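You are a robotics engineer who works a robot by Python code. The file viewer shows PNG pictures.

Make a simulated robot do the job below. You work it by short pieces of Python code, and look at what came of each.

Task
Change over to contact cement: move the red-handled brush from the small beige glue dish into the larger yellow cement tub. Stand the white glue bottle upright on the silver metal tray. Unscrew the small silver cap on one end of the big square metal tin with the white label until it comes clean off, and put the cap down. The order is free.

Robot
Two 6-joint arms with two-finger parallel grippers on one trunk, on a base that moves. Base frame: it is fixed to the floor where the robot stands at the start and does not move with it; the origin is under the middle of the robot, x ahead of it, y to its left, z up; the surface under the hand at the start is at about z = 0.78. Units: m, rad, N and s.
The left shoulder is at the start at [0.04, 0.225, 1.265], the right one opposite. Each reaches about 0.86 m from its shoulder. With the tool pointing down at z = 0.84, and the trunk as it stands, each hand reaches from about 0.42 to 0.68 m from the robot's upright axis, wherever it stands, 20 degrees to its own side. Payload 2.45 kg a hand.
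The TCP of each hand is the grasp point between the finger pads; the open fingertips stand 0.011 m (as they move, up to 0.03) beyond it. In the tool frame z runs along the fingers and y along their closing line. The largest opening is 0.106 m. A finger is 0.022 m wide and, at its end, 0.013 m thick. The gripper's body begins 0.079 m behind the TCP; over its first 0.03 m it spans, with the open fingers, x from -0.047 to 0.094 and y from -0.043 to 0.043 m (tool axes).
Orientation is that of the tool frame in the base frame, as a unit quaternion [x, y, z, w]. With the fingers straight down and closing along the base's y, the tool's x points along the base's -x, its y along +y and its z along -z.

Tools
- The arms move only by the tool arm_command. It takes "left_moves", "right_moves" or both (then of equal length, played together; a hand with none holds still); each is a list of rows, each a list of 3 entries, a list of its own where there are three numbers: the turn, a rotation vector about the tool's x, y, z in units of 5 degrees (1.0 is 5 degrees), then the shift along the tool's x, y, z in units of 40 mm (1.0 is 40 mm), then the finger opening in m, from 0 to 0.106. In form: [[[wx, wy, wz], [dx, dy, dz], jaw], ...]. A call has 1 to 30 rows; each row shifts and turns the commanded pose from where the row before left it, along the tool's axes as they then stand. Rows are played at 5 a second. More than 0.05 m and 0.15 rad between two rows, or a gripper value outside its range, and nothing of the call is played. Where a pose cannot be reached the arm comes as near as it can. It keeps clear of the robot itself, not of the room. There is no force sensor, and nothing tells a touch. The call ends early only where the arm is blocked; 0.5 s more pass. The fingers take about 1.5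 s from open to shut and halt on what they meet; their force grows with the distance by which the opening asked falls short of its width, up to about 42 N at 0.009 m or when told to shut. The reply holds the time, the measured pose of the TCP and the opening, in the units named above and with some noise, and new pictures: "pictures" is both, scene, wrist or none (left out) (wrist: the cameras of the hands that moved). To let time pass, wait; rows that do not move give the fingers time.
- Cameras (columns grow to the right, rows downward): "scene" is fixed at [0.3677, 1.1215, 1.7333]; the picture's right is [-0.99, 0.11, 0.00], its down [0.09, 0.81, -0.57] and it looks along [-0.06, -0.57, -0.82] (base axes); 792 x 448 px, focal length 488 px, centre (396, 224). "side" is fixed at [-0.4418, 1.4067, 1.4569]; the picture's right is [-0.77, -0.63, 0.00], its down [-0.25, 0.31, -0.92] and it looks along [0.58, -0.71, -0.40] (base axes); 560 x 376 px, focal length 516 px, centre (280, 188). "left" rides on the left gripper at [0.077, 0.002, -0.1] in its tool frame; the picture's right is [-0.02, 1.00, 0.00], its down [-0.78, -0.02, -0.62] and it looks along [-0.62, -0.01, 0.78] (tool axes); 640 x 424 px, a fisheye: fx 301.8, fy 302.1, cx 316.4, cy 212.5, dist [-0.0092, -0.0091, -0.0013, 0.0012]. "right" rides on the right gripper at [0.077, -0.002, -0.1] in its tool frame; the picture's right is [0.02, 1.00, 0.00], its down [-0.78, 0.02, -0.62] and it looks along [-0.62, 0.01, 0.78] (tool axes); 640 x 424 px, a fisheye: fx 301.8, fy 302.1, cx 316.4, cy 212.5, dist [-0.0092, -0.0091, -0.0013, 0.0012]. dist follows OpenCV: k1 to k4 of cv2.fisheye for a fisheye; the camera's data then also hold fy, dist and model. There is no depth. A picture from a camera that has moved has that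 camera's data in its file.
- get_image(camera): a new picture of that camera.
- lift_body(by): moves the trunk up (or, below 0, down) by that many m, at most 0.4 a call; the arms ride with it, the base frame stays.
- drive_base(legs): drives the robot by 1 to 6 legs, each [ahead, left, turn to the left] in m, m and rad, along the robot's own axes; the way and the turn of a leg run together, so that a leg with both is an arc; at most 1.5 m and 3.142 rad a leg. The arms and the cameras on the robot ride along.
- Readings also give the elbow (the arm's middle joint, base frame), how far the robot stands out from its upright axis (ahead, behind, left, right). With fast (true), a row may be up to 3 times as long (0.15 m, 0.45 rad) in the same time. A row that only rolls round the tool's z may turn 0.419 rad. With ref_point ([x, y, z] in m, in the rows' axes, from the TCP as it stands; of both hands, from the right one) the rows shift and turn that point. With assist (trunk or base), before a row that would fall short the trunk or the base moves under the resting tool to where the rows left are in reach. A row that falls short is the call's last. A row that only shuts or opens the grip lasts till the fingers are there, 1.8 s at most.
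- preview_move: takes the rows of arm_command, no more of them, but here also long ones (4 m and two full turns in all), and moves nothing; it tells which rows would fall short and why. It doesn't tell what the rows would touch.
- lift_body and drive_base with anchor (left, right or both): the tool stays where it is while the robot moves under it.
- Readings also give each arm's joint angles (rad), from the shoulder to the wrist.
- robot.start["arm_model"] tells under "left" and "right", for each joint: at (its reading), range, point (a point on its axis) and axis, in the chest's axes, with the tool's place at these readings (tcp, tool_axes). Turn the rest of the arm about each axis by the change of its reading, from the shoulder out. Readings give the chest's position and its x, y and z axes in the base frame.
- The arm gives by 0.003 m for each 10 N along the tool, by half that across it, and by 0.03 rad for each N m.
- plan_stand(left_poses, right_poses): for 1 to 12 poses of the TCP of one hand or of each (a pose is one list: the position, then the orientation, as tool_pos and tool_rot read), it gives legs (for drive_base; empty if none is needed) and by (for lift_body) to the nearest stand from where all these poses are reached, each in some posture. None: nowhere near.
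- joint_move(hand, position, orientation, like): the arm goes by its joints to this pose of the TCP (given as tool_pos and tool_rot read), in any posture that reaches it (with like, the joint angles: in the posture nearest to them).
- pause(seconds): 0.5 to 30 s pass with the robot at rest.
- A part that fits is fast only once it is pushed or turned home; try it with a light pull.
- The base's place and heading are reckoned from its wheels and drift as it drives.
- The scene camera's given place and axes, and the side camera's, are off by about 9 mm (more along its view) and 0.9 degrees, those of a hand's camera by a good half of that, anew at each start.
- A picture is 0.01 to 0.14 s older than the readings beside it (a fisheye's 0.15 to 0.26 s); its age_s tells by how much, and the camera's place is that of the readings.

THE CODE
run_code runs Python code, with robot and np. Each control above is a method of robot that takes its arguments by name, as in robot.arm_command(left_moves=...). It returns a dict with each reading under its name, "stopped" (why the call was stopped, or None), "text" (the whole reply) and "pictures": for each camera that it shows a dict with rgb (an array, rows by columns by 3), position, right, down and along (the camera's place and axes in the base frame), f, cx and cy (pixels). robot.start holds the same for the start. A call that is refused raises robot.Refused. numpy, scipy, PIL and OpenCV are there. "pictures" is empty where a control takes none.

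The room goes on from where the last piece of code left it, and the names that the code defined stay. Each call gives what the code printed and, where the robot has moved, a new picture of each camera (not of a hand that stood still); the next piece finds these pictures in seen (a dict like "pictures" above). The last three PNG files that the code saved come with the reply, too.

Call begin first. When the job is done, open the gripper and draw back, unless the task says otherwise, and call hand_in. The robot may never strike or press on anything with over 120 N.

Request:
begin()

```text
The code runs in /workdir/runs/start0.
time_s: 0.0
left_tool_pos: [0.4042, 0.4674, 1.1305]
left_tool_rot: [0.0, 1.0, 0.0, -0.001]
left_gripper_width: 0.1062
left_joint angles: [2.96, 1.026, 0.0, 1.798, -1.073, -1.278, 0.201]
left_elbow: [0.0991, 0.5023, 1.4251]
right_tool_pos: [0.3784, -0.3493, 1.1263]
right_tool_rot: [0.0, 1.0, 0.0, 0.002]
right_gripper_width: 0.1058
right_joint angles: [2.943, 0.709, 0.0, 2.108, -0.869, -0.986, 0.41]
right_elbow: [0.1174, -0.4362, 1.5026]
trunk travel left (down, up): [-0.377, 0.128]
robot x, y, heading: [0.0035, 0.0001, -0.0]
stands out: [0.452, 0.333, 0.576, 0.513]
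chest position: [0.0003, 0.0002, 1.2649]
chest axes: [[1.0, 0.0, -0.0001], [0.0, 1.0, -0.0001], [0.0001, 0.0001, 1.0]]
at 0 s; pictures: scene, right, left, side
```

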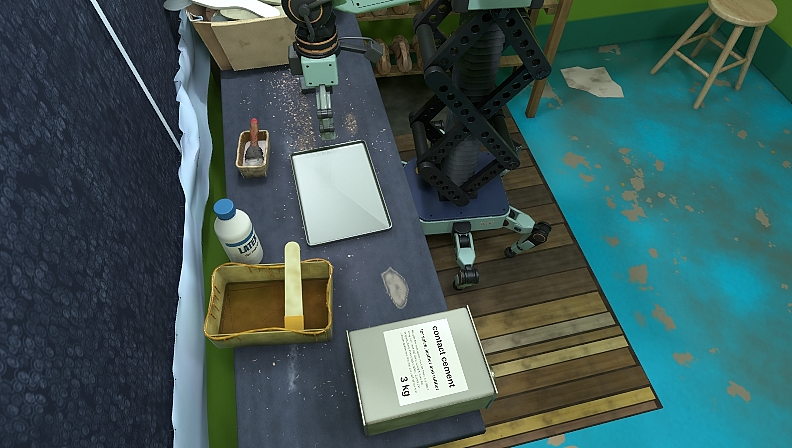

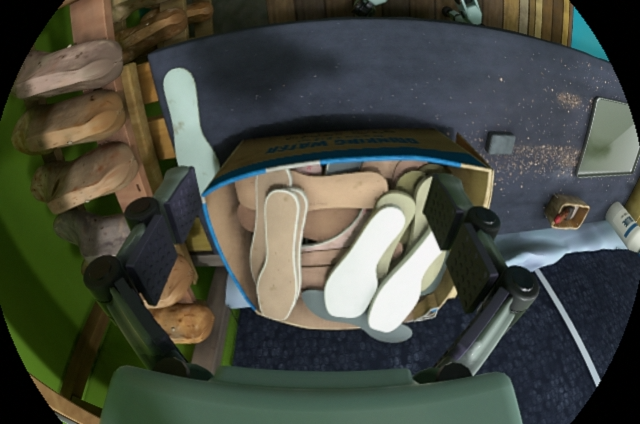

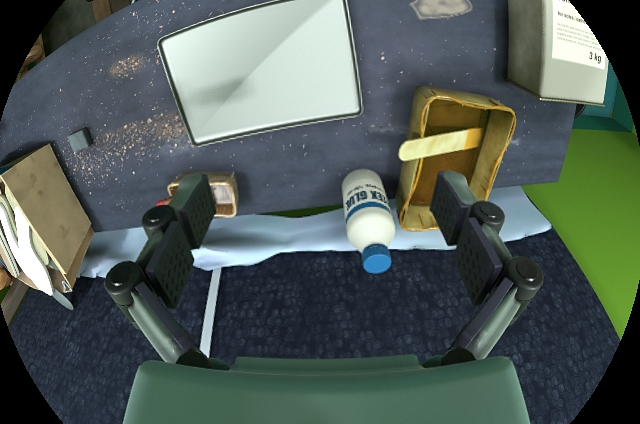

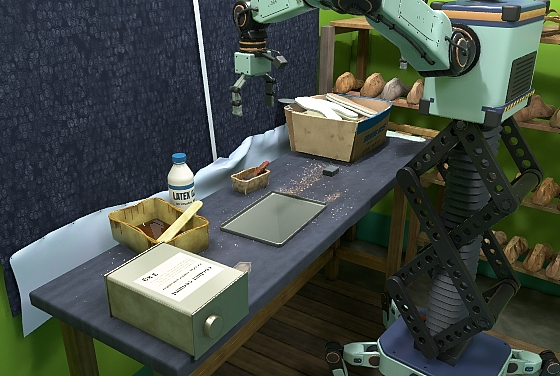

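```python
from PIL import Image
import cv2, json
st=robot.start
print(st.keys())
for k,v in st['pictures'].items():
    print(k,{a:(b if a!='rgb' else b.shape) for a,b in v.items()})
print(st['arm_model'])
def save(img,name,scale=1,box=None):
    im=Image.fromarray(np.asarray(img).astype(np.uint8))
    if box: im=im.crop(box)
    im=im.resize((int(im.width*scale),int(im.height*scale)),Image.LANCZOS); im.save(name)
save(st['pictures']['scene']['rgb'],'a.png',3,(180,80,540,448))
save(st['pictures']['side']['rgb'],'b.png',3.5,(60,120,380,376))
save(st['pictures']['left']['rgb'],'c.png',2)
```

```text
dict_keys(['stopped', 'text', 'time_s', 'left_tool_pos', 'left_tool_rot', 'left_gripper_width', 'left_joint angles', 'left_elbow', 'right_tool_pos', 'right_tool_rot', 'right_gripper_width', 'right_joint angles', 'right_elbow', 'trunk travel left (down, up)', 'robot x, y, heading', 'stands out', 'chest position', 'chest axes', 'pictures', 'arm_model'])
scene {'position': array([0.3677, 1.1215, 1.7333]), 'right': array([-0.9943,  0.1062,  0.    ]), 'down': array([ 0.087 ,  0.8145, -0.5737]), 'along': array([-0.0609, -0.5704, -0.8191]), 'f': 487.5, 'cx': 396.0, 'cy': 224.0, 'age_s': 0.081, 'rgb': (448, 792, 3)}
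right {'position': array([ 0.303 , -0.3502,  1.2275]), 'right': array([-0.0228,  0.9998,  0.0016]), 'down': array([0.7827, 0.0169, 0.6222]), 'along': array([ 0.6219,  0.0153, -0.7829]), 'f': 301.8, 'cx': 316.4, 'cy': 212.5, 'fy': 302.1, 'dist': array([-0.0092, -0.0091, -0.0013,  0.0012]), 'model': 'fisheye', 'age_s': 0.216, 'rgb': (424, 640, 3)}
left {'position': array([0.3282, 0.4708, 1.2313]), 'right': array([2.220e-02, 9.998e-01, 2.000e-04]), 'down': array([ 0.7846, -0.0176,  0.6197]), 'along': array([ 0.6195, -0.0136, -0.7848]), 'f': 301.8, 'cx': 316.4, 'cy': 212.5, 'fy': 302.1, 'dist': array([-0.0092, -0.0091, -0.0013,  0.0012]), 'model': 'fisheye', 'age_s': 0.196, 'rgb': (424, 640, 3)}
side {'position': array([-0.4418,  1.4067,  1.4569]), 'right': array([-0.7738, -0.6335,  0.    ]), 'down': array([-0.253 ,  0.3091, -0.9168]), 'along': array([ 0.5807, -0.7093, -0.3994]), 'f': 516.5, 'cx': 280.0, 'cy': 188.0, 'age_s': 0.087, 'rgb': (376, 560, 3)}
{'left': {'at': [2.96008, 1.02538, 0.0, 1.79717, -1.07355, -1.27723, 0.20141], 'range': [[-1.15192, 2.96706], [-0.40143, 2.56563], [0.0, 0.0], [0.03491, 2.51327], [-2.86234, 2.86234], [-2.00713, 2.00713], [-3.00197, 3.00197]], 'point': [[0.0399, 0.1549, 0.0], [0.0399, 0.2249, 0.0], [0.049, 0.3083, 0.0498], [0.0999, 0.5028, 0.1605], [0.2037, 0.5085, 0.145], [0.4044, 0.4674, 0.0828], [0.4044, 0.4675, 0.0278]], 'axis': [[0.0, -1.0, -0.0001], [-0.9836, 0.0, 0.1805], [0.0, 0.0, 0.0], [-0.1543, 0.5188, -0.8408], [-0.9375, 0.1918, 0.2904], [-0.2006, -0.9797, -0.0004], [0.001, -0.0006, 1.0]], 'slides': [False, False, False, False, False, False, False], 'tcp': [0.4042, 0.4676, -0.1342], 'tool_axes': [[-1.0, 0.0006, 0.001], [0.0006, 1.0, 0.0006], [-0.001, 0.0006, -1.0]]}, 'right': {'at': [2.94193, 0.70825, 0.0, 2.10766, -0.86952, -0.98576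, 0.40945], 'range': [[-1.15192, 2.96706], [-0.40143, 2.56563], [0.0, 0.0], [0.03491, 2.51327], [-2.86234, 2.86234], [-2.00713, 2.00713], [-3.00197, 3.00197]], 'point': [[0.0399, -0.1551, 0.0], [0.0399, -0.2251, 0.0], [0.0546, -0.2886, 0.0726], [0.1183, -0.4366, 0.236], [0.2143, -0.4199, 0.1967], [0.3781, -0.3486, 0.0787], [0.3782, -0.3486, 0.0237]], 'axis': [[0.0, -1.0, -0.0001], [0.9802, 0.0, -0.1982], [0.0, 0.0, 0.0], [0.1289, 0.7595, 0.6377], [0.7653, 0.3328, -0.551], [0.3986, -0.9171, -0.0002], [0.0012, 0.0008, -1.0]], 'slides': [False, False, False, False, False, False, False], 'tcp': [0.3784, -0.3484, -0.1383], 'tool_axes': [[-1.0, -0.0006, -0.0012], [-0.0006, 1.0, 0.0008], [0.0012, 0.0008, -1.0]]}}
at 0 s; pictures: a.png, b.png, c.png
```

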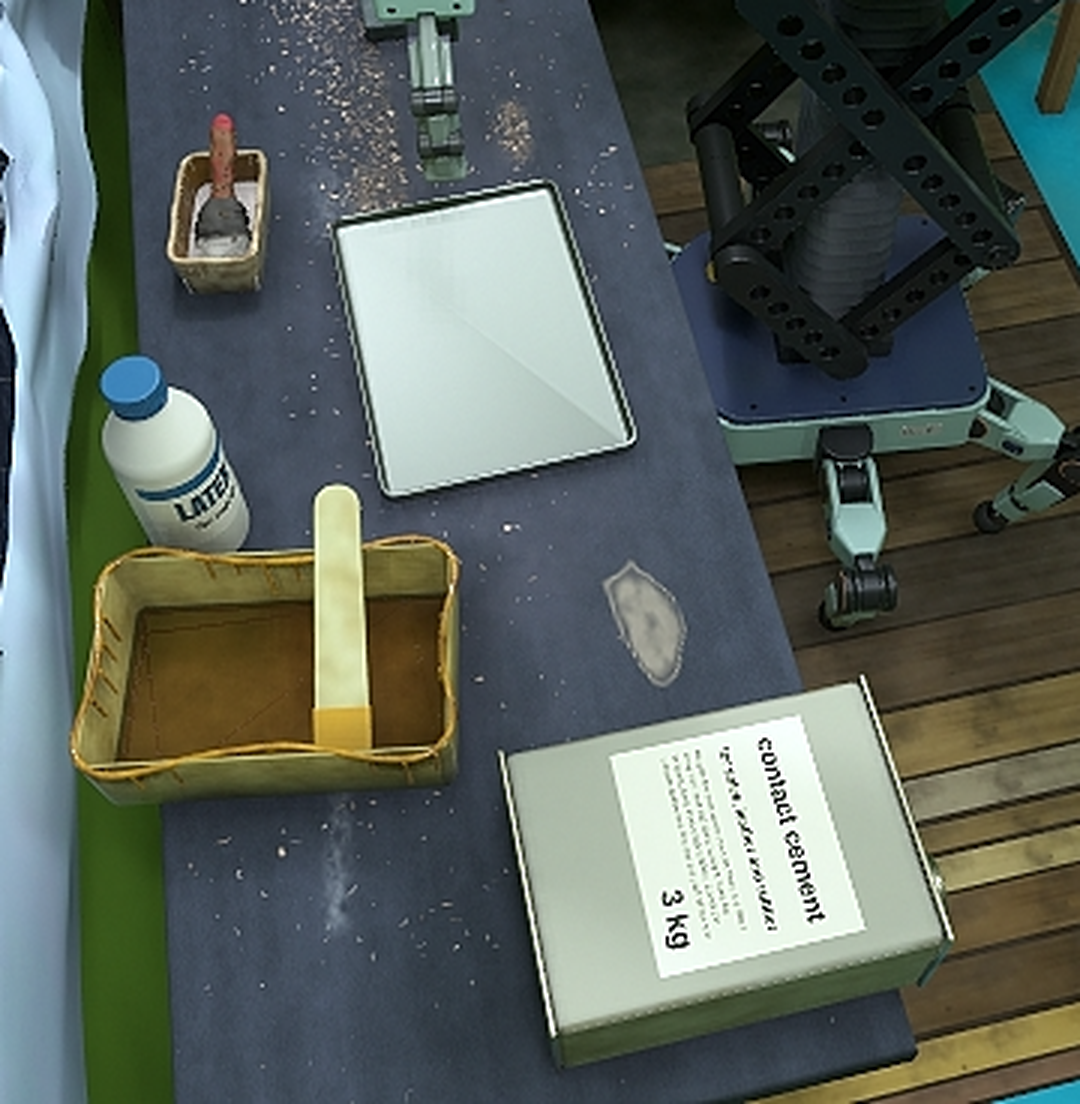

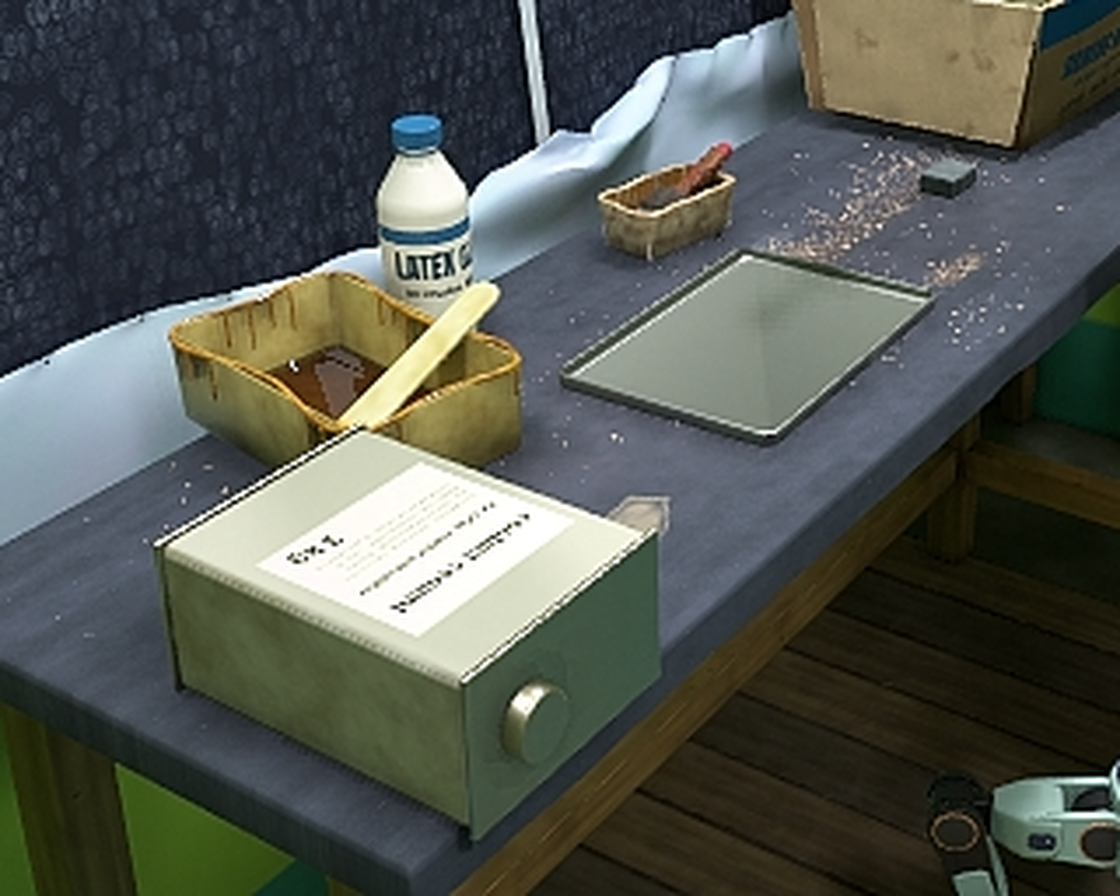

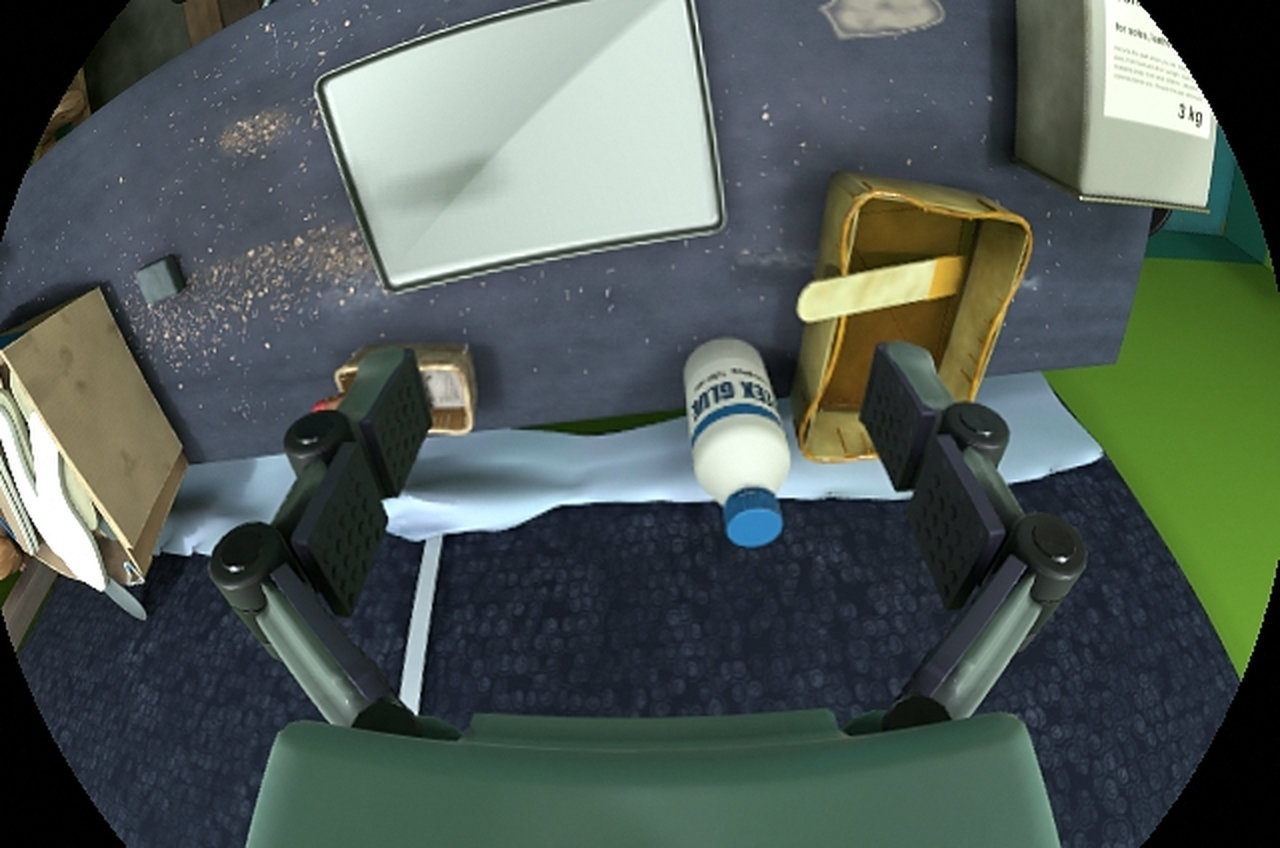

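```python
from scipy.spatial.transform import Rotation as Rot
np.set_printoptions(precision=4,suppress=True,linewidth=160)
def ray(c,u,v):
    if c.get('model')=='fisheye':
        K=np.array([[c['f'],0,c['cx']],[0,c['fy'],c['cy']],[0,0,1.]])
        xd=(u-c['cx'])/c['f']; yd=(v-c['cy'])/c['fy']; td=np.hypot(xd,yd); k=c['dist']; t=td
        for _ in range(20):
            t=td/(1+k[0]*t**2+k[1]*t**4+k[2]*t**6+k[3]*t**8)
        s=np.sin(t)/td if td>1e-9 else 1
        d=np.array([xd*s,yd*s,np.cos(t)])
    else:
        d=np.array([(u-c['cx'])/c['f'],(v-c['cy'])/c['f'],1.])
    w=d[0]*np.array(c['right'])+d[1]*np.array(c['down'])+d[2]*np.array(c['along'])
    return np.array(c['position'],float),w/np.linalg.norm(w)
def proj(c,p):
    q=np.array(p,float)-c['position']; x,y,z=q@c['right'],q@c['down'],q@c['along']
    if c.get('model')=='fisheye':
        r=np.hypot(x,y); t=np.arctan2(r,z); k=c['dist']; td=t*(1+k[0]*t**2+k[1]*t**4+k[2]*t**6+k[3]*t**8)
        s=td/r if r>1e-9 else 0
        return np.array([c['cx']+c['f']*x*s,c['cy']+c['fy']*y*s])
    return np.array([c['cx']+c['f']*x/z,c['cy']+c['f']*y/z])
def onz(c,u,v,z):
    o,d=ray(c,u,v); return o+d*(z-o[2])/d[2]
def tri(*obs):
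    A=np.zeros((3,3));b=np.zeros(3);L=[]
    for c,u,v in obs:
        o,d=ray(c,u,v); M=np.eye(3)-np.outer(d,d); A+=M;b+=M@o;L.append((o,M))
    p=np.linalg.solve(A,b)
    return p,[round(float(np.linalg.norm(M@(p-o))),4) for o,M in L]
P0=st['pictures']; S,D,Lc,Rc=P0['scene'],P0['side'],P0['left'],P0['right']
sa=lambda x,y:(S,180+x/3,80+y/3)
sb=lambda x,y:(D,60+x/3.5,120+y/3.5)
sc=lambda x,y:(Lc,x/2,y/2)
print('bottle cap top',tri(sa(133,377),sb(417,124),sc(753,525)))
print('tray c1',tri(sa(334,226),sb(744,252),sc(390,291)))
print('tray c2',tri(sa(553,183),sb(934,292),sc(318,83)))
print('tray c3',tri(sa(636,441),sb(770,439)))
print('tray c4',tri(sa(387,497),sb(561,379),sc(724,229)))
print('brush tip',tri(sa(222,118),sb(726,148),sc(316,406)))
print('stick tip',tri(sa(337,488),sb(492,287),sc(800,303)))
print('tin top corners',tri(sa(502,754),sb(362,428),sc(1081,198)),tri(sa(863,678),sb(657,532)),tri(sa(953,937),sb(463,684)),tri(sa(555,1035),sb(156,545),sc(1208,210)))
print('tin bottom',tri(sa(920,985),sb(470,840)),tri(sa(560,1066),sb(180,690)))
print('tub',tri(sa(450,545),sb(518,355),sc(858,197)),tri(sa(452,745),sb(335,430),sc(1028,222)),tri(sa(78,765),sb(173,332)),tri(sa(112,556),sb(338,275),sc(805,458)))
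print('dish',tri(sa(172,262),sb(600,200),sc(470,432)),tri(sa(258,260),sb(650,218),sc(465,365)),tri(sa(266,153),sb(735,178),sc(340,372)))
for z in (0.82,0.83,0.84): print(onz(*sb(540,722),z))
```

```text
bottle cap top (array([0.629 , 0.5354, 0.9737]), [0.0185, 0.0076, 0.0123])
tray c1 (array([0.5372, 0.2463, 0.7902]), [0.0221, 0.0081, 0.0149])
tray c2 (array([0.3463, 0.2212, 0.7979]), [0.0212, 0.0083, 0.0142])
tray c3 (array([0.3116, 0.4734, 0.775 ]), [0.0105, 0.0105])
tray c4 (array([0.4912, 0.5273, 0.7936]), [0.0199, 0.0113, 0.0115])
brush tip (array([0.6245, 0.1646, 0.8439]), [0.0242, 0.0065, 0.0192])
stick tip (array([0.5133, 0.5707, 0.8806]), [0.0178, 0.0094, 0.0109])
tin top corners (array([0.4113, 0.7757, 0.8858]), [0.0151, 0.011, 0.009]) (array([0.1893, 0.7335, 0.8685]), [0.0067, 0.0067]) (array([0.1691, 0.9025, 0.8682]), [0.0086, 0.0086]) (array([0.3913, 0.9393, 0.8853]), [0.0133, 0.0099, 0.0084])
tin bottom (array([0.1724, 0.903 , 0.7629]), [0.0093, 0.0093]) (array([0.4045, 0.9282, 0.7649]), [0.01, 0.01])
tub (array([0.4416, 0.6103, 0.8612]), [0.0151, 0.0097, 0.0088]) (array([0.4482, 0.7586, 0.8601]), [0.0164, 0.0156, 0.0097]) (array([0.6962, 0.7284, 0.8392]), [0.0082, 0.0082]) (array([0.6678, 0.5995, 0.8591]), [0.021, 0.012, 0.0119])
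dish (array([0.6612, 0.3067, 0.8282]), [0.0204, 0.0076, 0.0137]) (array([0.589 , 0.3169, 0.8329]), [0.0214, 0.0077, 0.0147]) (array([0.5896, 0.1975, 0.8336]), [0.022, 0.0067, 0.0158])
[0.1621 0.8675 0.82  ]
[0.1526 0.876  0.83  ]
[0.1431 0.8844 0.84  ]
at 0 s; pictures: none, as the robot has not moved
```

```python
import pickle
state=dict(st)
def upd(r):
    for k,v in r.items():
        if k not in('pictures',): state[k]=v
    return r
def pose(h): return np.array(state[h+'_tool_pos'],float),Rot.from_quat(state[h+'_tool_rot'])
jaw={'left':0.106,'right':0.106}
def rows_between(p0,R0,p1,R1,j,step=0.03,astep=0.12,n=None):
    dR=(R0.inv()*R1).as_rotvec()
    if n is None: n=max(1,int(np.ceil(max(np.linalg.norm(p1-p0)/step,np.linalg.norm(dR)/astep))))
    rows=[];R=R0
    for i in range(n):
        d=R.inv().apply((p1-p0)/n)
        rows.append([list(map(float,np.degrees(dR/n)/5)),list(map(float,d/0.04)),float(j)])
        R=R*Rot.from_rotvec(dR/n)
    return rows
def mkrows(h,wps,j=None,step=0.03,astep=0.12):
    p,R=pose(h); rows=[]
    if j is None: j=jaw[h]
    for p1,R1 in wps:
        p1=p if p1 is None else np.array(p1,float); R1=R if R1 is None else R1
        rows+=rows_between(p,R,p1,R1,j,step,astep); p,R=p1,R1
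    return rows,p,R
def go(h,p1=None,R1=None,j=None,step=0.03,astep=0.12,pics='none',via=[],quiet=False,**kw):
    rows,p,R=mkrows(h,list(via)+[(p1,R1)],j,step,astep)
    if j is not None: jaw[h]=j
    for i in range(0,len(rows),30):
        a={h+'_moves':rows[i:i+30]}
        if pics!='none' and i+30>=len(rows): a['pictures']=pics
        r=upd(robot.arm_command(**a,**kw))
        if r['stopped']: print('STOPPED',r['stopped']); break
    pp,RR=pose(h)
    if not quiet: print(h,'at',pp,'err',(pp-p)*1000,'mm',round(np.degrees((R.inv()*RR).magnitude()),2),'deg; jaw',state[h+'_gripper_width'])
    return r
def prev(h,p1=None,R1=None,via=[]):
    rows,p,R=mkrows(h,list(via)+[(p1,R1)],None,0.06,0.25)
    r=robot.preview_move(**{h+'_moves':rows[:30]}); print(r['text']); return r
def grip(h,j,n=1):
    jaw[h]=j
    r=upd(robot.arm_command(**{h+'_moves':[[[0,0,0],[0,0,0],float(j)]]*n})); print('jaw',state[h+'_gripper_width'],r['stopped']); return r
def Rtool(z,y):
    z=np.array(z,float);z/=np.linalg.norm(z);y=np.array(y,float);y-=z*(y@z);y/=np.linalg.norm(y)
    return Rot.from_matrix(np.c_[np.cross(y,z),y,z])
DOWN=Rtool([0,0,-1],[0,1,0])
def Rz(d): return Rot.from_euler('z',d,degrees=True)
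def Ry(d): return Rot.from_euler('y',d,degrees=True)
def Rx(d): return Rot.from_euler('x',d,degrees=True)
views=[]
def snap(h,name=None,scale=2):
    r=robot.get_image(camera=h); c=r['pictures'][h]
    if h+'_tool_pos' in r: upd(r)
    if h in('left','right'):
        c['tp']=np.array(state[h+'_tool_pos']);c['tq']=np.array(state[h+'_tool_rot']);c['hand']=h;c['base']=list(state['robot x, y, heading'])
        views.append(c)
    if name: save(c['rgb'],name,scale)
    return c
c=snap('left'); 
r=robot.get_image(camera='left'); print(r.keys(), r['text'])
prev('left',[0.45,0.25,1.05],DOWN)
prev('left',[0.55,0.25,1.0],DOWN)
```

```text
dict_keys(['stopped', 'text', 'taken', 'pictures']) taken
every row is in reach
every row is in reach
at 0 s; pictures: scene, side
```

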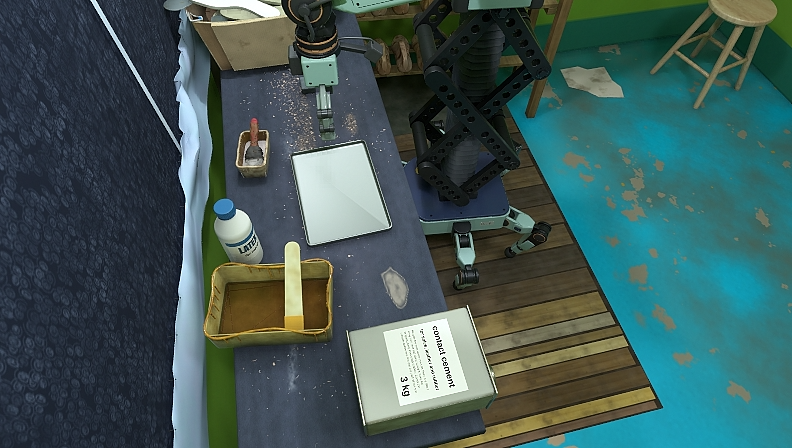

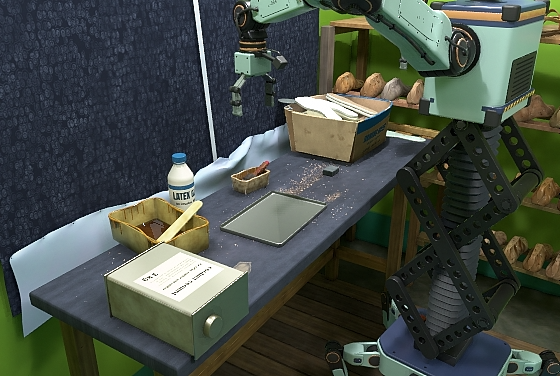

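```python
go('left',[0.45,0.38,1.05],DOWN); snap('left','v1.png')
go('left',[0.50,0.25,1.0],DOWN); snap('left','v2.png')
go('left',[0.60,0.22,0.98],DOWN); snap('left','v3.png')
print(state['text'])
```

```text
left at [0.4488 0.3801 1.0495] err [-1.2  0.1 -0.5] mm 0.26 deg; jaw 0.1062
left at [0.4968 0.2495 1.003 ] err [-3.2 -0.5  3. ] mm 0.16 deg; jaw 0.1062
left at [0.6031 0.2177 0.9779] err [ 3.1 -2.3 -2.1] mm 0.11 deg; jaw 0.1062
time_s: 4.6
left_tool_pos: [0.6031, 0.2177, 0.9779]
left_tool_rot: [0.0, 1.0, 0.0, -0.001]
left_gripper_width: 0.1062
left_joint angles: [2.016, -0.014, 0.0, 1.157, 0.01, -0.86, 0.005]
left_elbow: [0.3466, 0.221, 1.3786]
right_tool_pos: [0.3787, -0.3485, 1.1262]
right_tool_rot: [0.0, 1.0, 0.0, 0.002]
right_gripper_width: 0.1058
right_joint angles: [2.941, 0.707, 0.0, 2.108, -0.869, -0.984, 0.408]
right_elbow: [0.1193, -0.4332, 1.5025]
left joints allow a turn about the tool's z of: [2.967, -2.967]
trunk travel left (down, up): [-0.377, 0.128]
robot x, y, heading: [0.0035, 0.0001, -0.0]
stands out: [0.651, 0.333, 0.389, 0.513]
chest position: [0.0005, 0.0, 1.2631]
chest axes: [[1.0, 0.0, -0.0003], [0.0, 1.0, -0.0003], [0.0003, 0.0003, 1.0]]
at 5 s; pictures: scene, left, side, v1.png, v2.png, v3.png
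```

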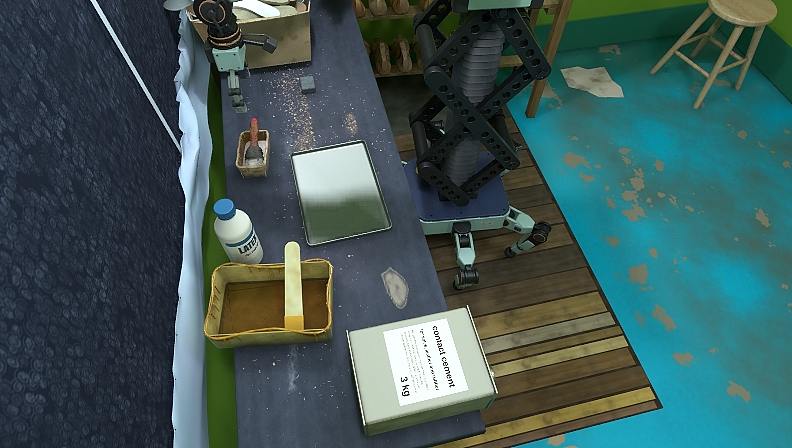

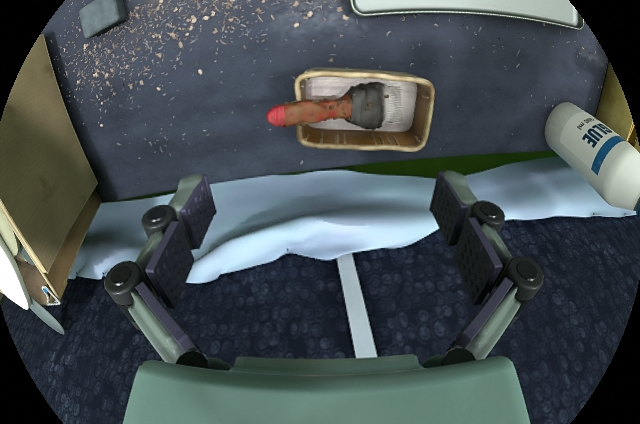

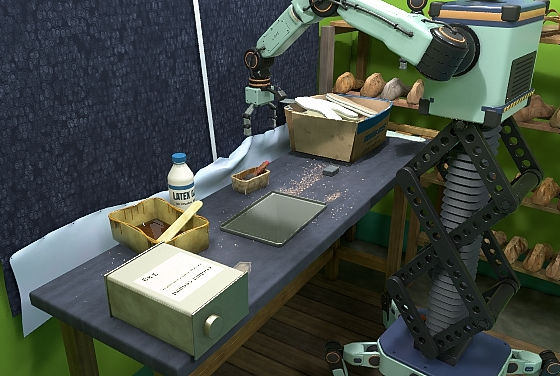

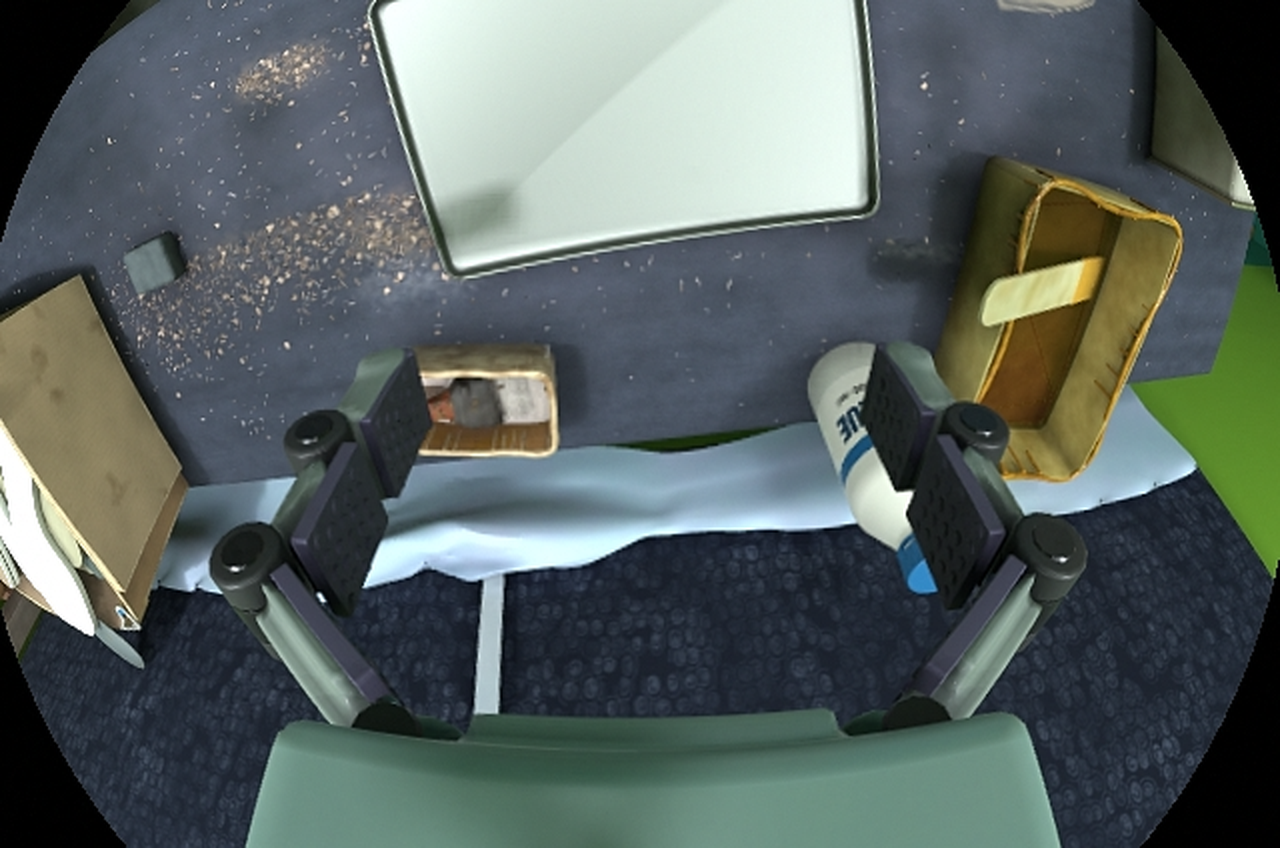

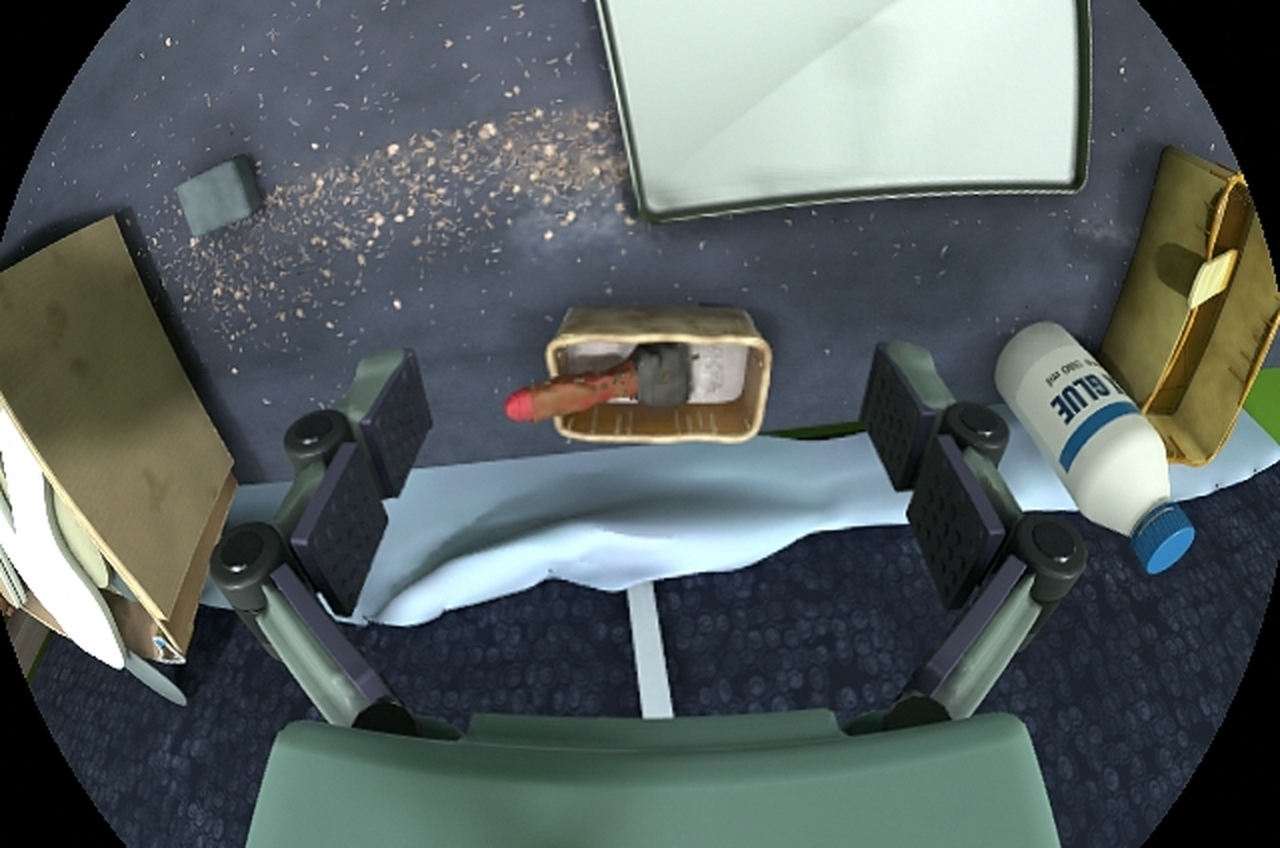

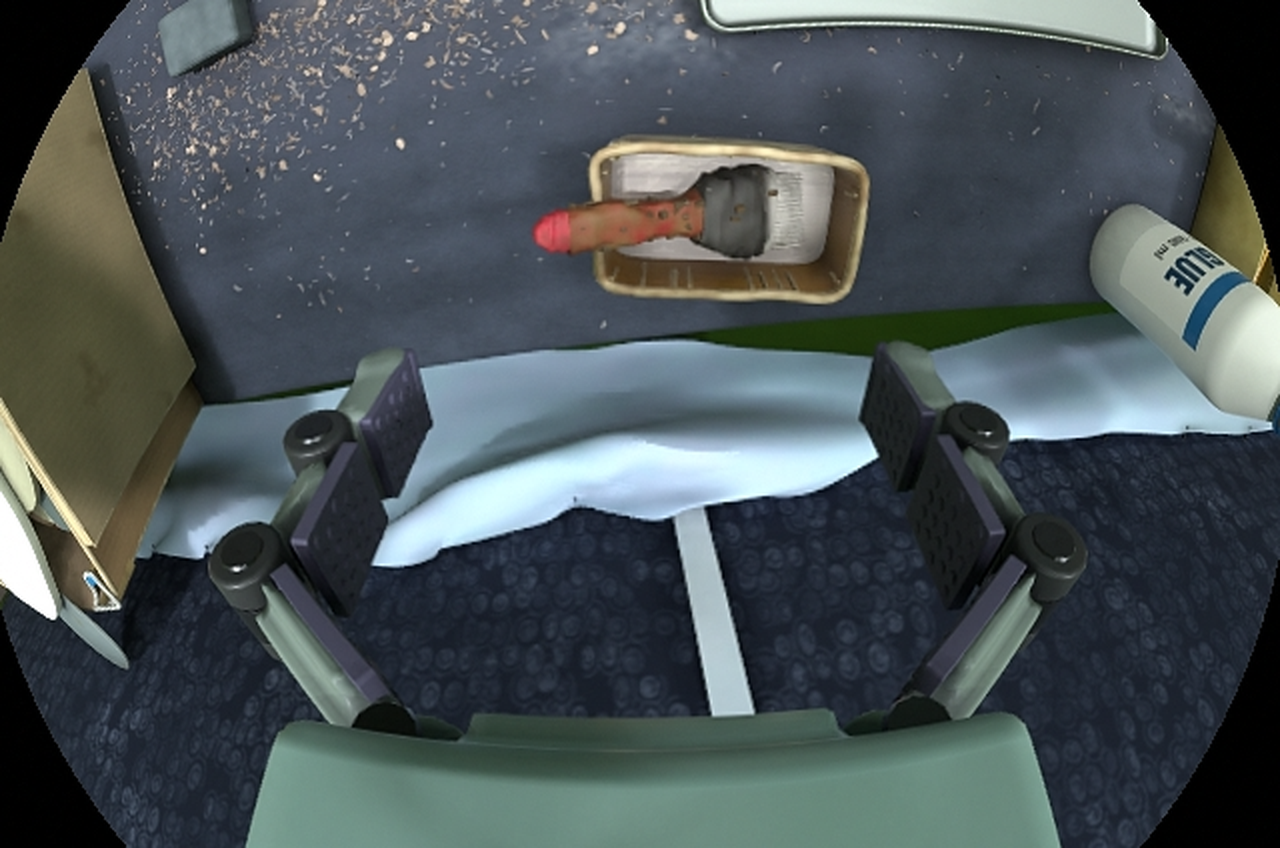

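```python
cmd={}
def sync(h=None):
    for k in ([h] if h else ['left','right']): cmd[k]=pose(k)
def wait(s=0.5): return upd(robot.pause(seconds=s))
wait(0.5); print(pose('left')[0]); sync()
def mkrows(h,wps,j=None,step=0.03,astep=0.12):
    p,R=cmd[h]; rows=[]
    if j is None: j=jaw[h]
    for p1,R1 in wps:
        p1=p if p1 is None else np.array(p1,float); R1=R if R1 is None else R1
        rows+=rows_between(p,R,p1,R1,j,step,astep); p,R=p1,R1
    return rows,p,R
def go(h,p1=None,R1=None,j=None,step=0.03,astep=0.12,via=[],quiet=False,settle=True,**kw):
    rows,p,R=mkrows(h,list(via)+[(p1,R1)],j,step,astep)
    if j is not None: jaw[h]=j
    if settle: rows.append([[0,0,0],[0,0,0],float(jaw[h])])
    ok=True
    for i in range(0,len(rows),30):
        r=upd(robot.arm_command(**{h+'_moves':rows[i:i+30]},**kw))
        if r['stopped']: print('STOPPED',r['stopped']); ok=False; break
    pp,RR=pose(h)
    if ok: cmd[h]=(p,R)
    else: sync(h)
    if not quiet: print(h,'at',pp,'err',np.round((pp-p)*1000,1),'mm',round(np.degrees((R.inv()*RR).magnitude()),2),'deg; jaw',state[h+'_gripper_width'])
    if not ok: raise RuntimeError('stopped: '+str(r['stopped']))
    return r
def snap(h,name=None,scale=2,w=0.5):
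    if w: wait(w)
    r=robot.get_image(camera=h); c=r['pictures'][h]
    if h in('left','right'):
        c['tp']=np.array(state[h+'_tool_pos']);c['tq']=np.array(state[h+'_tool_rot']);c['hand']=h;c['base']=list(state['robot x, y, heading'])
        views.append(c); print('view',len(views)-1)
    if name: save(c['rgb'],name,scale)
    return c
snap('left')
go('left',[0.58,0.20,0.98],Rz(45)*DOWN); snap('left','v1.png')
go('left',[0.60,0.20,0.97],Rz(90)*DOWN); snap('left','v2.png')
print(state['left_joint angles'])
go('left',[0.56,0.27,1.0],Rz(-45)*DOWN,via=[([0.57,0.24,1.0],Rz(20)*DOWN)]); snap('left')
go('left',[0.58,0.28,0.98],Rz(-90)*DOWN); snap('left','v3.png')
print(state['left_joint angles'])
```

```text
[0.6033 0.2174 0.978 ]
view 4
left at [0.582  0.2039 0.9804] err [2.  3.9 0.4] mm 0.55 deg; jaw 0.1062
view 5
left at [0.601  0.2041 0.9694] err [ 1.   4.1 -0.6] mm 0.28 deg; jaw 0.1062
view 6
[2.004, -0.047, 0.0, 1.162, 0.023, -0.843, 1.6]
left at [0.5615 0.2746 1.0017] err [1.5 4.6 1.7] mm 0.4 deg; jaw 0.1062
view 7
left at [0.5817 0.2833 0.9806] err [1.7 3.3 0.6] mm 0.16 deg; jaw 0.1062
view 8
[2.082, 0.131, 0.0, 1.285, -0.091, -0.798, -1.616]
at 18 s; pictures: scene, left, side, v1.png, v2.png, v3.png
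```

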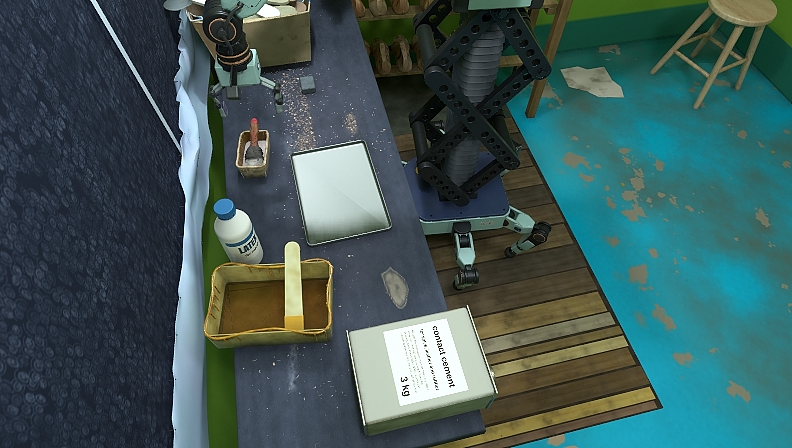

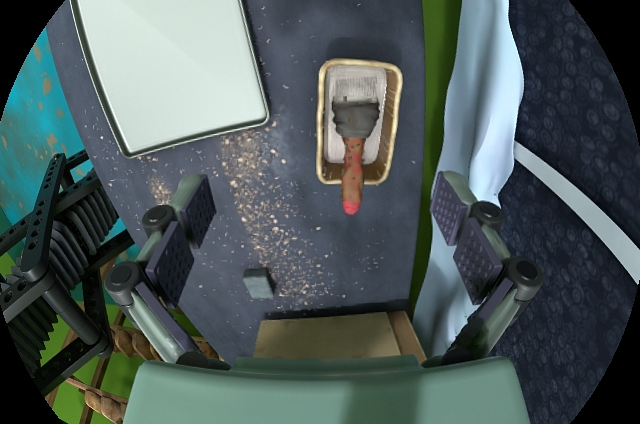

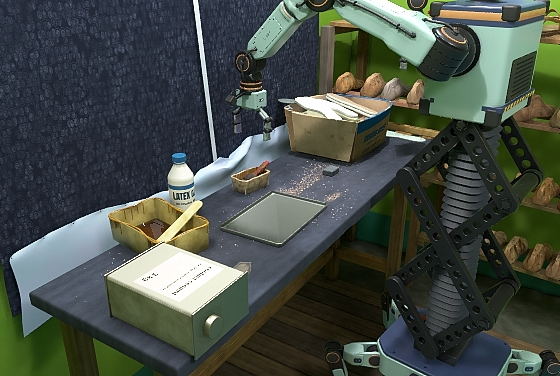

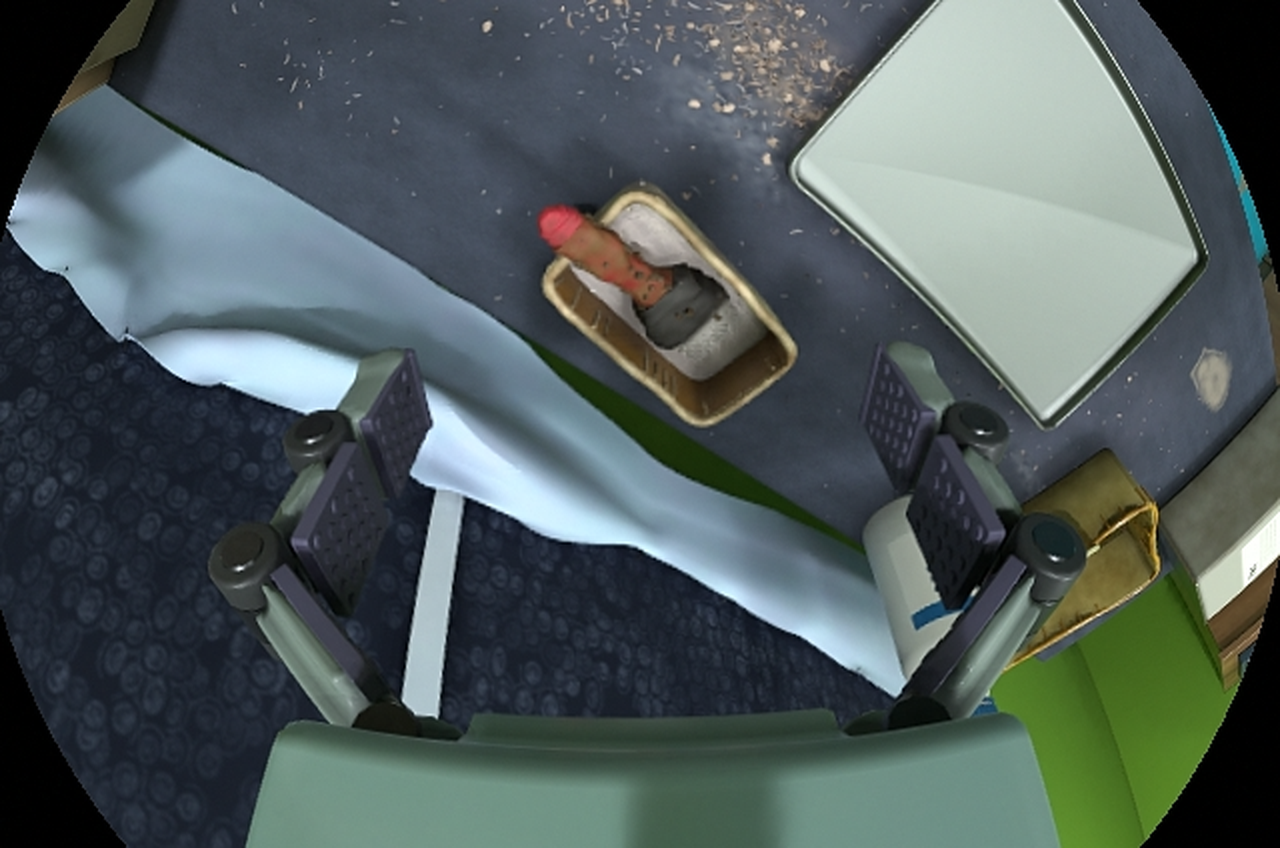

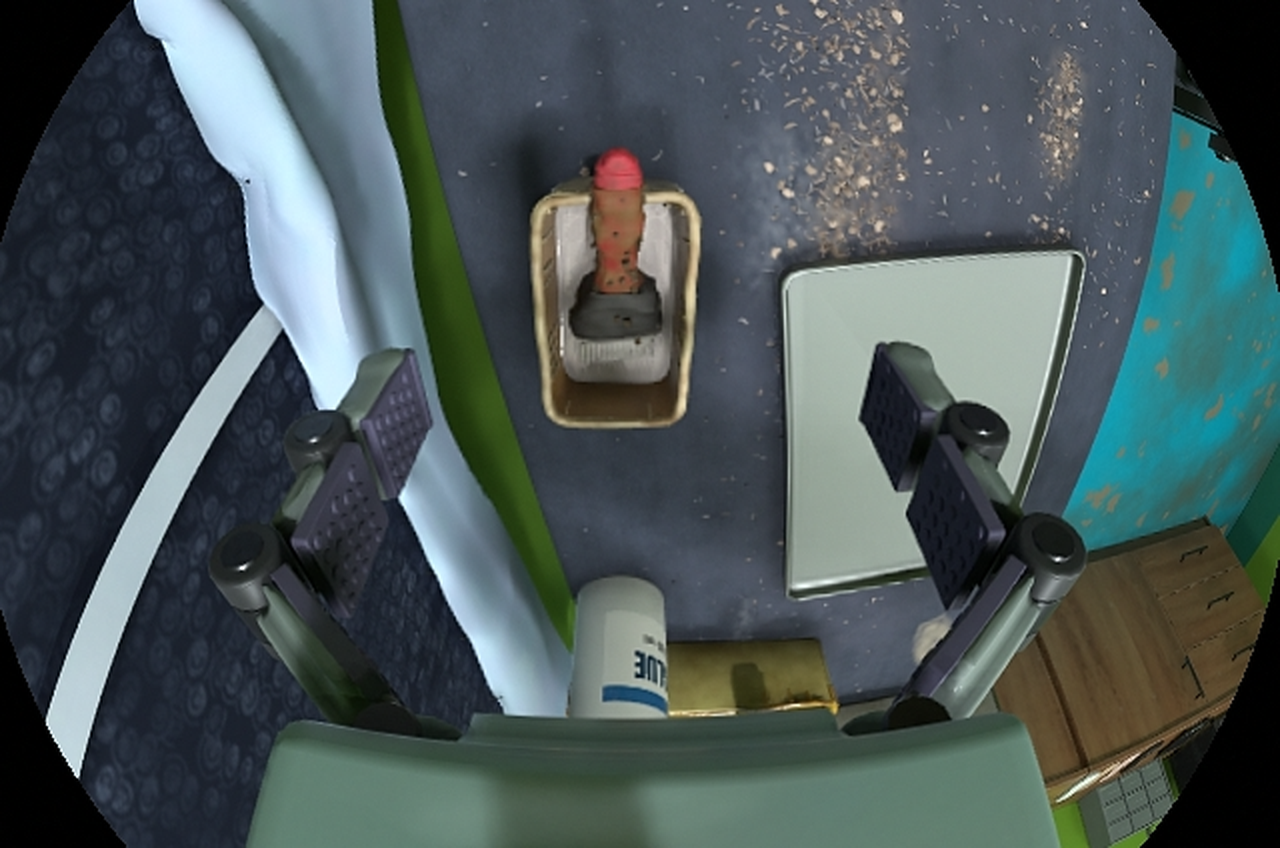

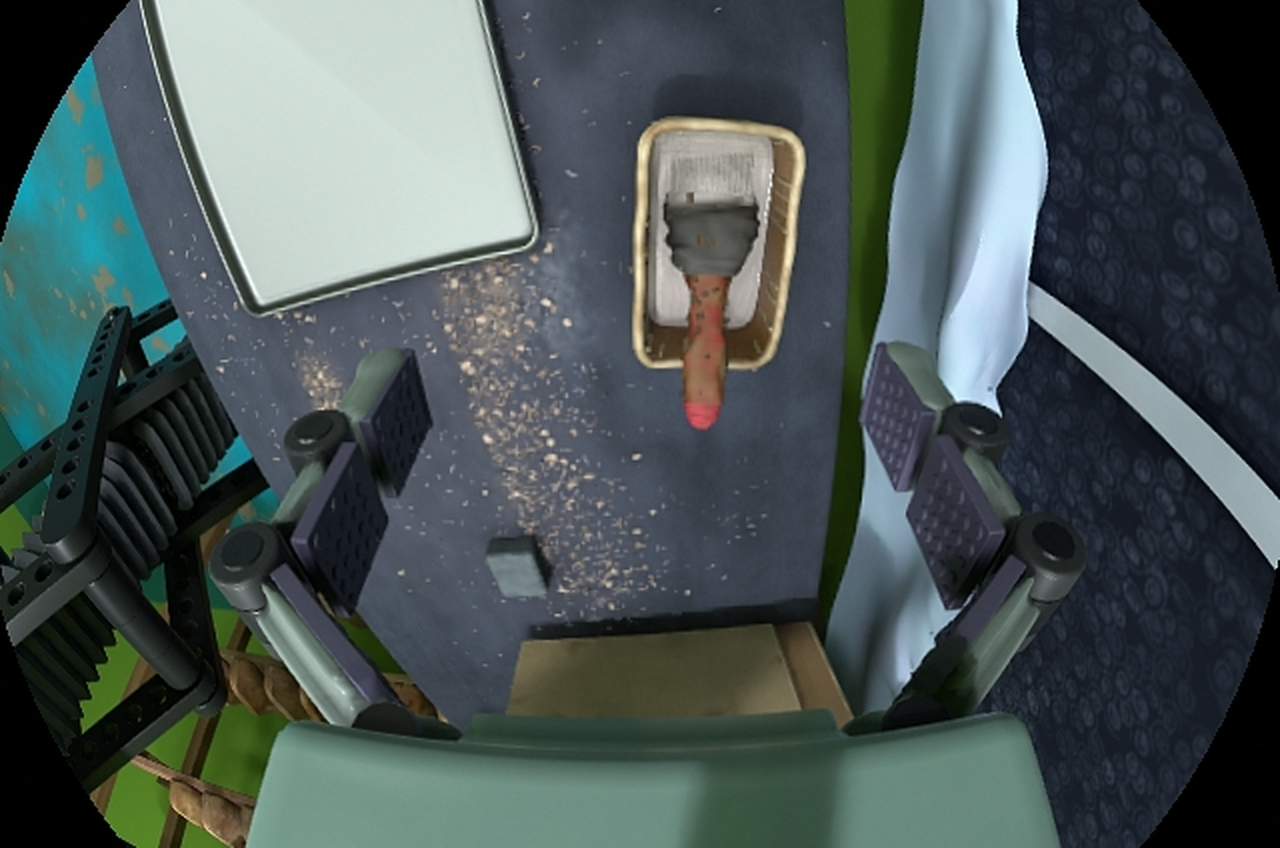

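```python
from scipy.optimize import least_squares
def projN(c,P):
    q=P-c['position']; x,y,z=q@c['right'],q@c['down'],q@c['along']
    if c.get('model')=='fisheye':
        r=np.hypot(x,y)+1e-12; t=np.arctan2(r,z); k=c['dist']; td=t*(1+k[0]*t**2+k[1]*t**4+k[2]*t**6+k[3]*t**8)
        return np.stack([c['cx']+c['f']*x*td/r,c['cy']+c['fy']*y*td/r],-1)
    return np.stack([c['cx']+c['f']*x/z,c['cy']+c['f']*y/z],-1)
def raysN(c,uv):
    uv=np.asarray(uv,float)
    if c.get('model')=='fisheye':
        xd=(uv[:,0]-c['cx'])/c['f']; yd=(uv[:,1]-c['cy'])/c['fy']; td=np.hypot(xd,yd)+1e-12; k=c['dist']; t=td.copy()
        for _ in range(10): t=td/(1+k[0]*t**2+k[1]*t**4+k[2]*t**6+k[3]*t**8)
        s=np.sin(t)/td; d=np.c_[xd*s,yd*s,np.cos(t)]
    else:
        d=np.c_[(uv[:,0]-c['cx'])/c['f'],(uv[:,1]-c['cy'])/c['f'],np.ones(len(uv))]
    w=d@np.array([c['right'],c['down'],c['along']]); return w/np.linalg.norm(w,axis=1)[:,None]
def ortho(c,x0,x1,y0,y1,z,res=0.001):
    # image rows: x from x1 down to x0 ; columns: y from y1 to y0
    xs=np.arange(x1,x0,-res); ys=np.arange(y1,y0,-res)
    X,Y=np.meshgrid(xs,ys,indexing='ij'); P=np.stack([X,Y,np.full_like(X,z)],-1)
    uv=projN(c,P).astype(np.float32)
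    return cv2.remap(np.ascontiguousarray(c['rgb']),uv[...,0],uv[...,1],cv2.INTER_CUBIC),uv,P
mount={'left':np.zeros(6),'right':np.zeros(6)}
def fix(c,m=None):
    if m is None: m=mount[c['hand']]
    B=np.array([c['right'],c['down'],c['along']]).T
    B2=B@Rot.from_rotvec(m[3:]).as_matrix()
    d=dict(c); d['position']=c['position']+B@m[:3]; d['right'],d['down'],d['along']=B2.T
    return d
sift=cv2.SIFT_create(contrastThreshold=0.015)
def feats(c,box=(0.2,0.7,-0.1,0.62),z=0.78):
    im,uv,P=ortho(c,*box,z,0.0007)
    g=cv2.cvtColor(im,cv2.COLOR_RGB2GRAY)
    m=((uv[...,0]>30)&(uv[...,0]<610)&(uv[...,1]>5)&(uv[...,1]<350)).astype(np.uint8)
    kp,de=sift.detectAndCompute(g,m)
    pts=np.array([k.pt for k in kp]); W=np.c_[box[1]-pts[:,1]*0.0007,box[3]-pts[:,0]*0.0007,np.full(len(pts),z)]
    return projN(c,W),W,de
use=[0,1,2,4,5,6,7,8]
F={i:feats(views[i]) for i in use}
bf=cv2.BFMatcher(); M=[]
for a in use:
    for b in use:
        if b<=a: continue
        ms=[m for m,n in bf.knnMatch(F[a][2],F[b][2],k=2) if m.distance<0.75*n.distance]
        ia=np.array([m.queryIdx for m in ms]);ib=np.array([m.trainIdx for m in ms])
        if len(ia)<5: continue
        d=F[a][1][ia]-F[b][1][ib]; k=np.linalg.norm(d,axis=1)<0.025
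        if k.sum()<5: continue
        md=np.median(d[k],0); k&=np.linalg.norm(d-md,axis=1)<0.005
        print(a,b,k.sum(),md*1000); M.append((a,b,F[a][0][ia[k]],F[b][0][ib[k]]))
def plane(c,uv,z):
    d=raysN(c,uv); return c['position']+d*((z-c['position'][2])/d[:,2])[:,None]
def res(x):
    V={i:fix(views[i],x[:6]) for i in use}; out=[]
    for a,b,ua,ub in M:
        w=min(1,np.sqrt(30/len(ua)))
        out.append(w*(plane(V[a],ua,x[6])-plane(V[b],ub,x[6]))[:,:2].ravel()*1000)
    out.append(x[:3]/0.004); out.append(x[3:6]/0.007)
    return np.concatenate(out)
s=least_squares(res,np.r_[np.zeros(6),0.78],loss='soft_l1',x_scale=0.01)
print(s.x[:3]*1000,np.degrees(s.x[3:6]),s.x[6],np.median(np.abs(s.fun)),np.median(np.abs(res(np.r_[np.zeros(6),0.78]))))
```

```text
0 1 61 [-0.9532  3.4721  0.    ]
0 2 34 [-0.0958  3.5213  0.    ]
0 4 15 [-1.7823  1.6801  0.    ]
0 5 8 [2.8808 0.5648 0.    ]
0 6 26 [2.0051 7.4361 0.    ]
0 7 34 [-4.148   6.7791  0.    ]
0 8 26 [-4.9475  8.4033  0.    ]
1 2 85 [0.7504 0.0527 0.    ]
1 4 32 [-1.0324 -1.716   0.    ]
1 5 25 [2.7293 0.6707 0.    ]
1 6 47 [2.2909 4.2854 0.    ]
1 7 98 [-3.2837  3.5167  0.    ]
1 8 52 [-3.9509  4.878   0.    ]
2 4 81 [-1.5423 -2.8336  0.    ]
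2 5 67 [1.9575 0.5273 0.    ]
2 6 74 [1.4164 3.8739 0.    ]
2 7 104 [-3.8128  3.2322  0.    ]
2 8 76 [-4.6653  4.7267  0.    ]
4 5 48 [3.7779 1.4213 0.    ]
4 6 31 [3.141  4.8107 0.    ]
4 7 35 [-2.1333  4.6105  0.    ]
4 8 24 [-2.5522  6.1761  0.    ]
5 6 93 [-0.5545  3.2418  0.    ]
5 7 48 [-5.8154  2.567   0.    ]
5 8 22 [-6.506   4.0963  0.    ]
6 7 80 [-5.4119 -0.7638  0.    ]
6 8 44 [-6.0274  0.8607  0.    ]
7 8 111 [-0.6532  1.5794  0.    ]
[  -2.9061 -244.0998  306.3619] [ 0.2757  0.0123 -0.626 ] 0.3837740899181955 0.39211041890439224 1.847443863225829
at 18 s; pictures: none, as the robot has not moved
```

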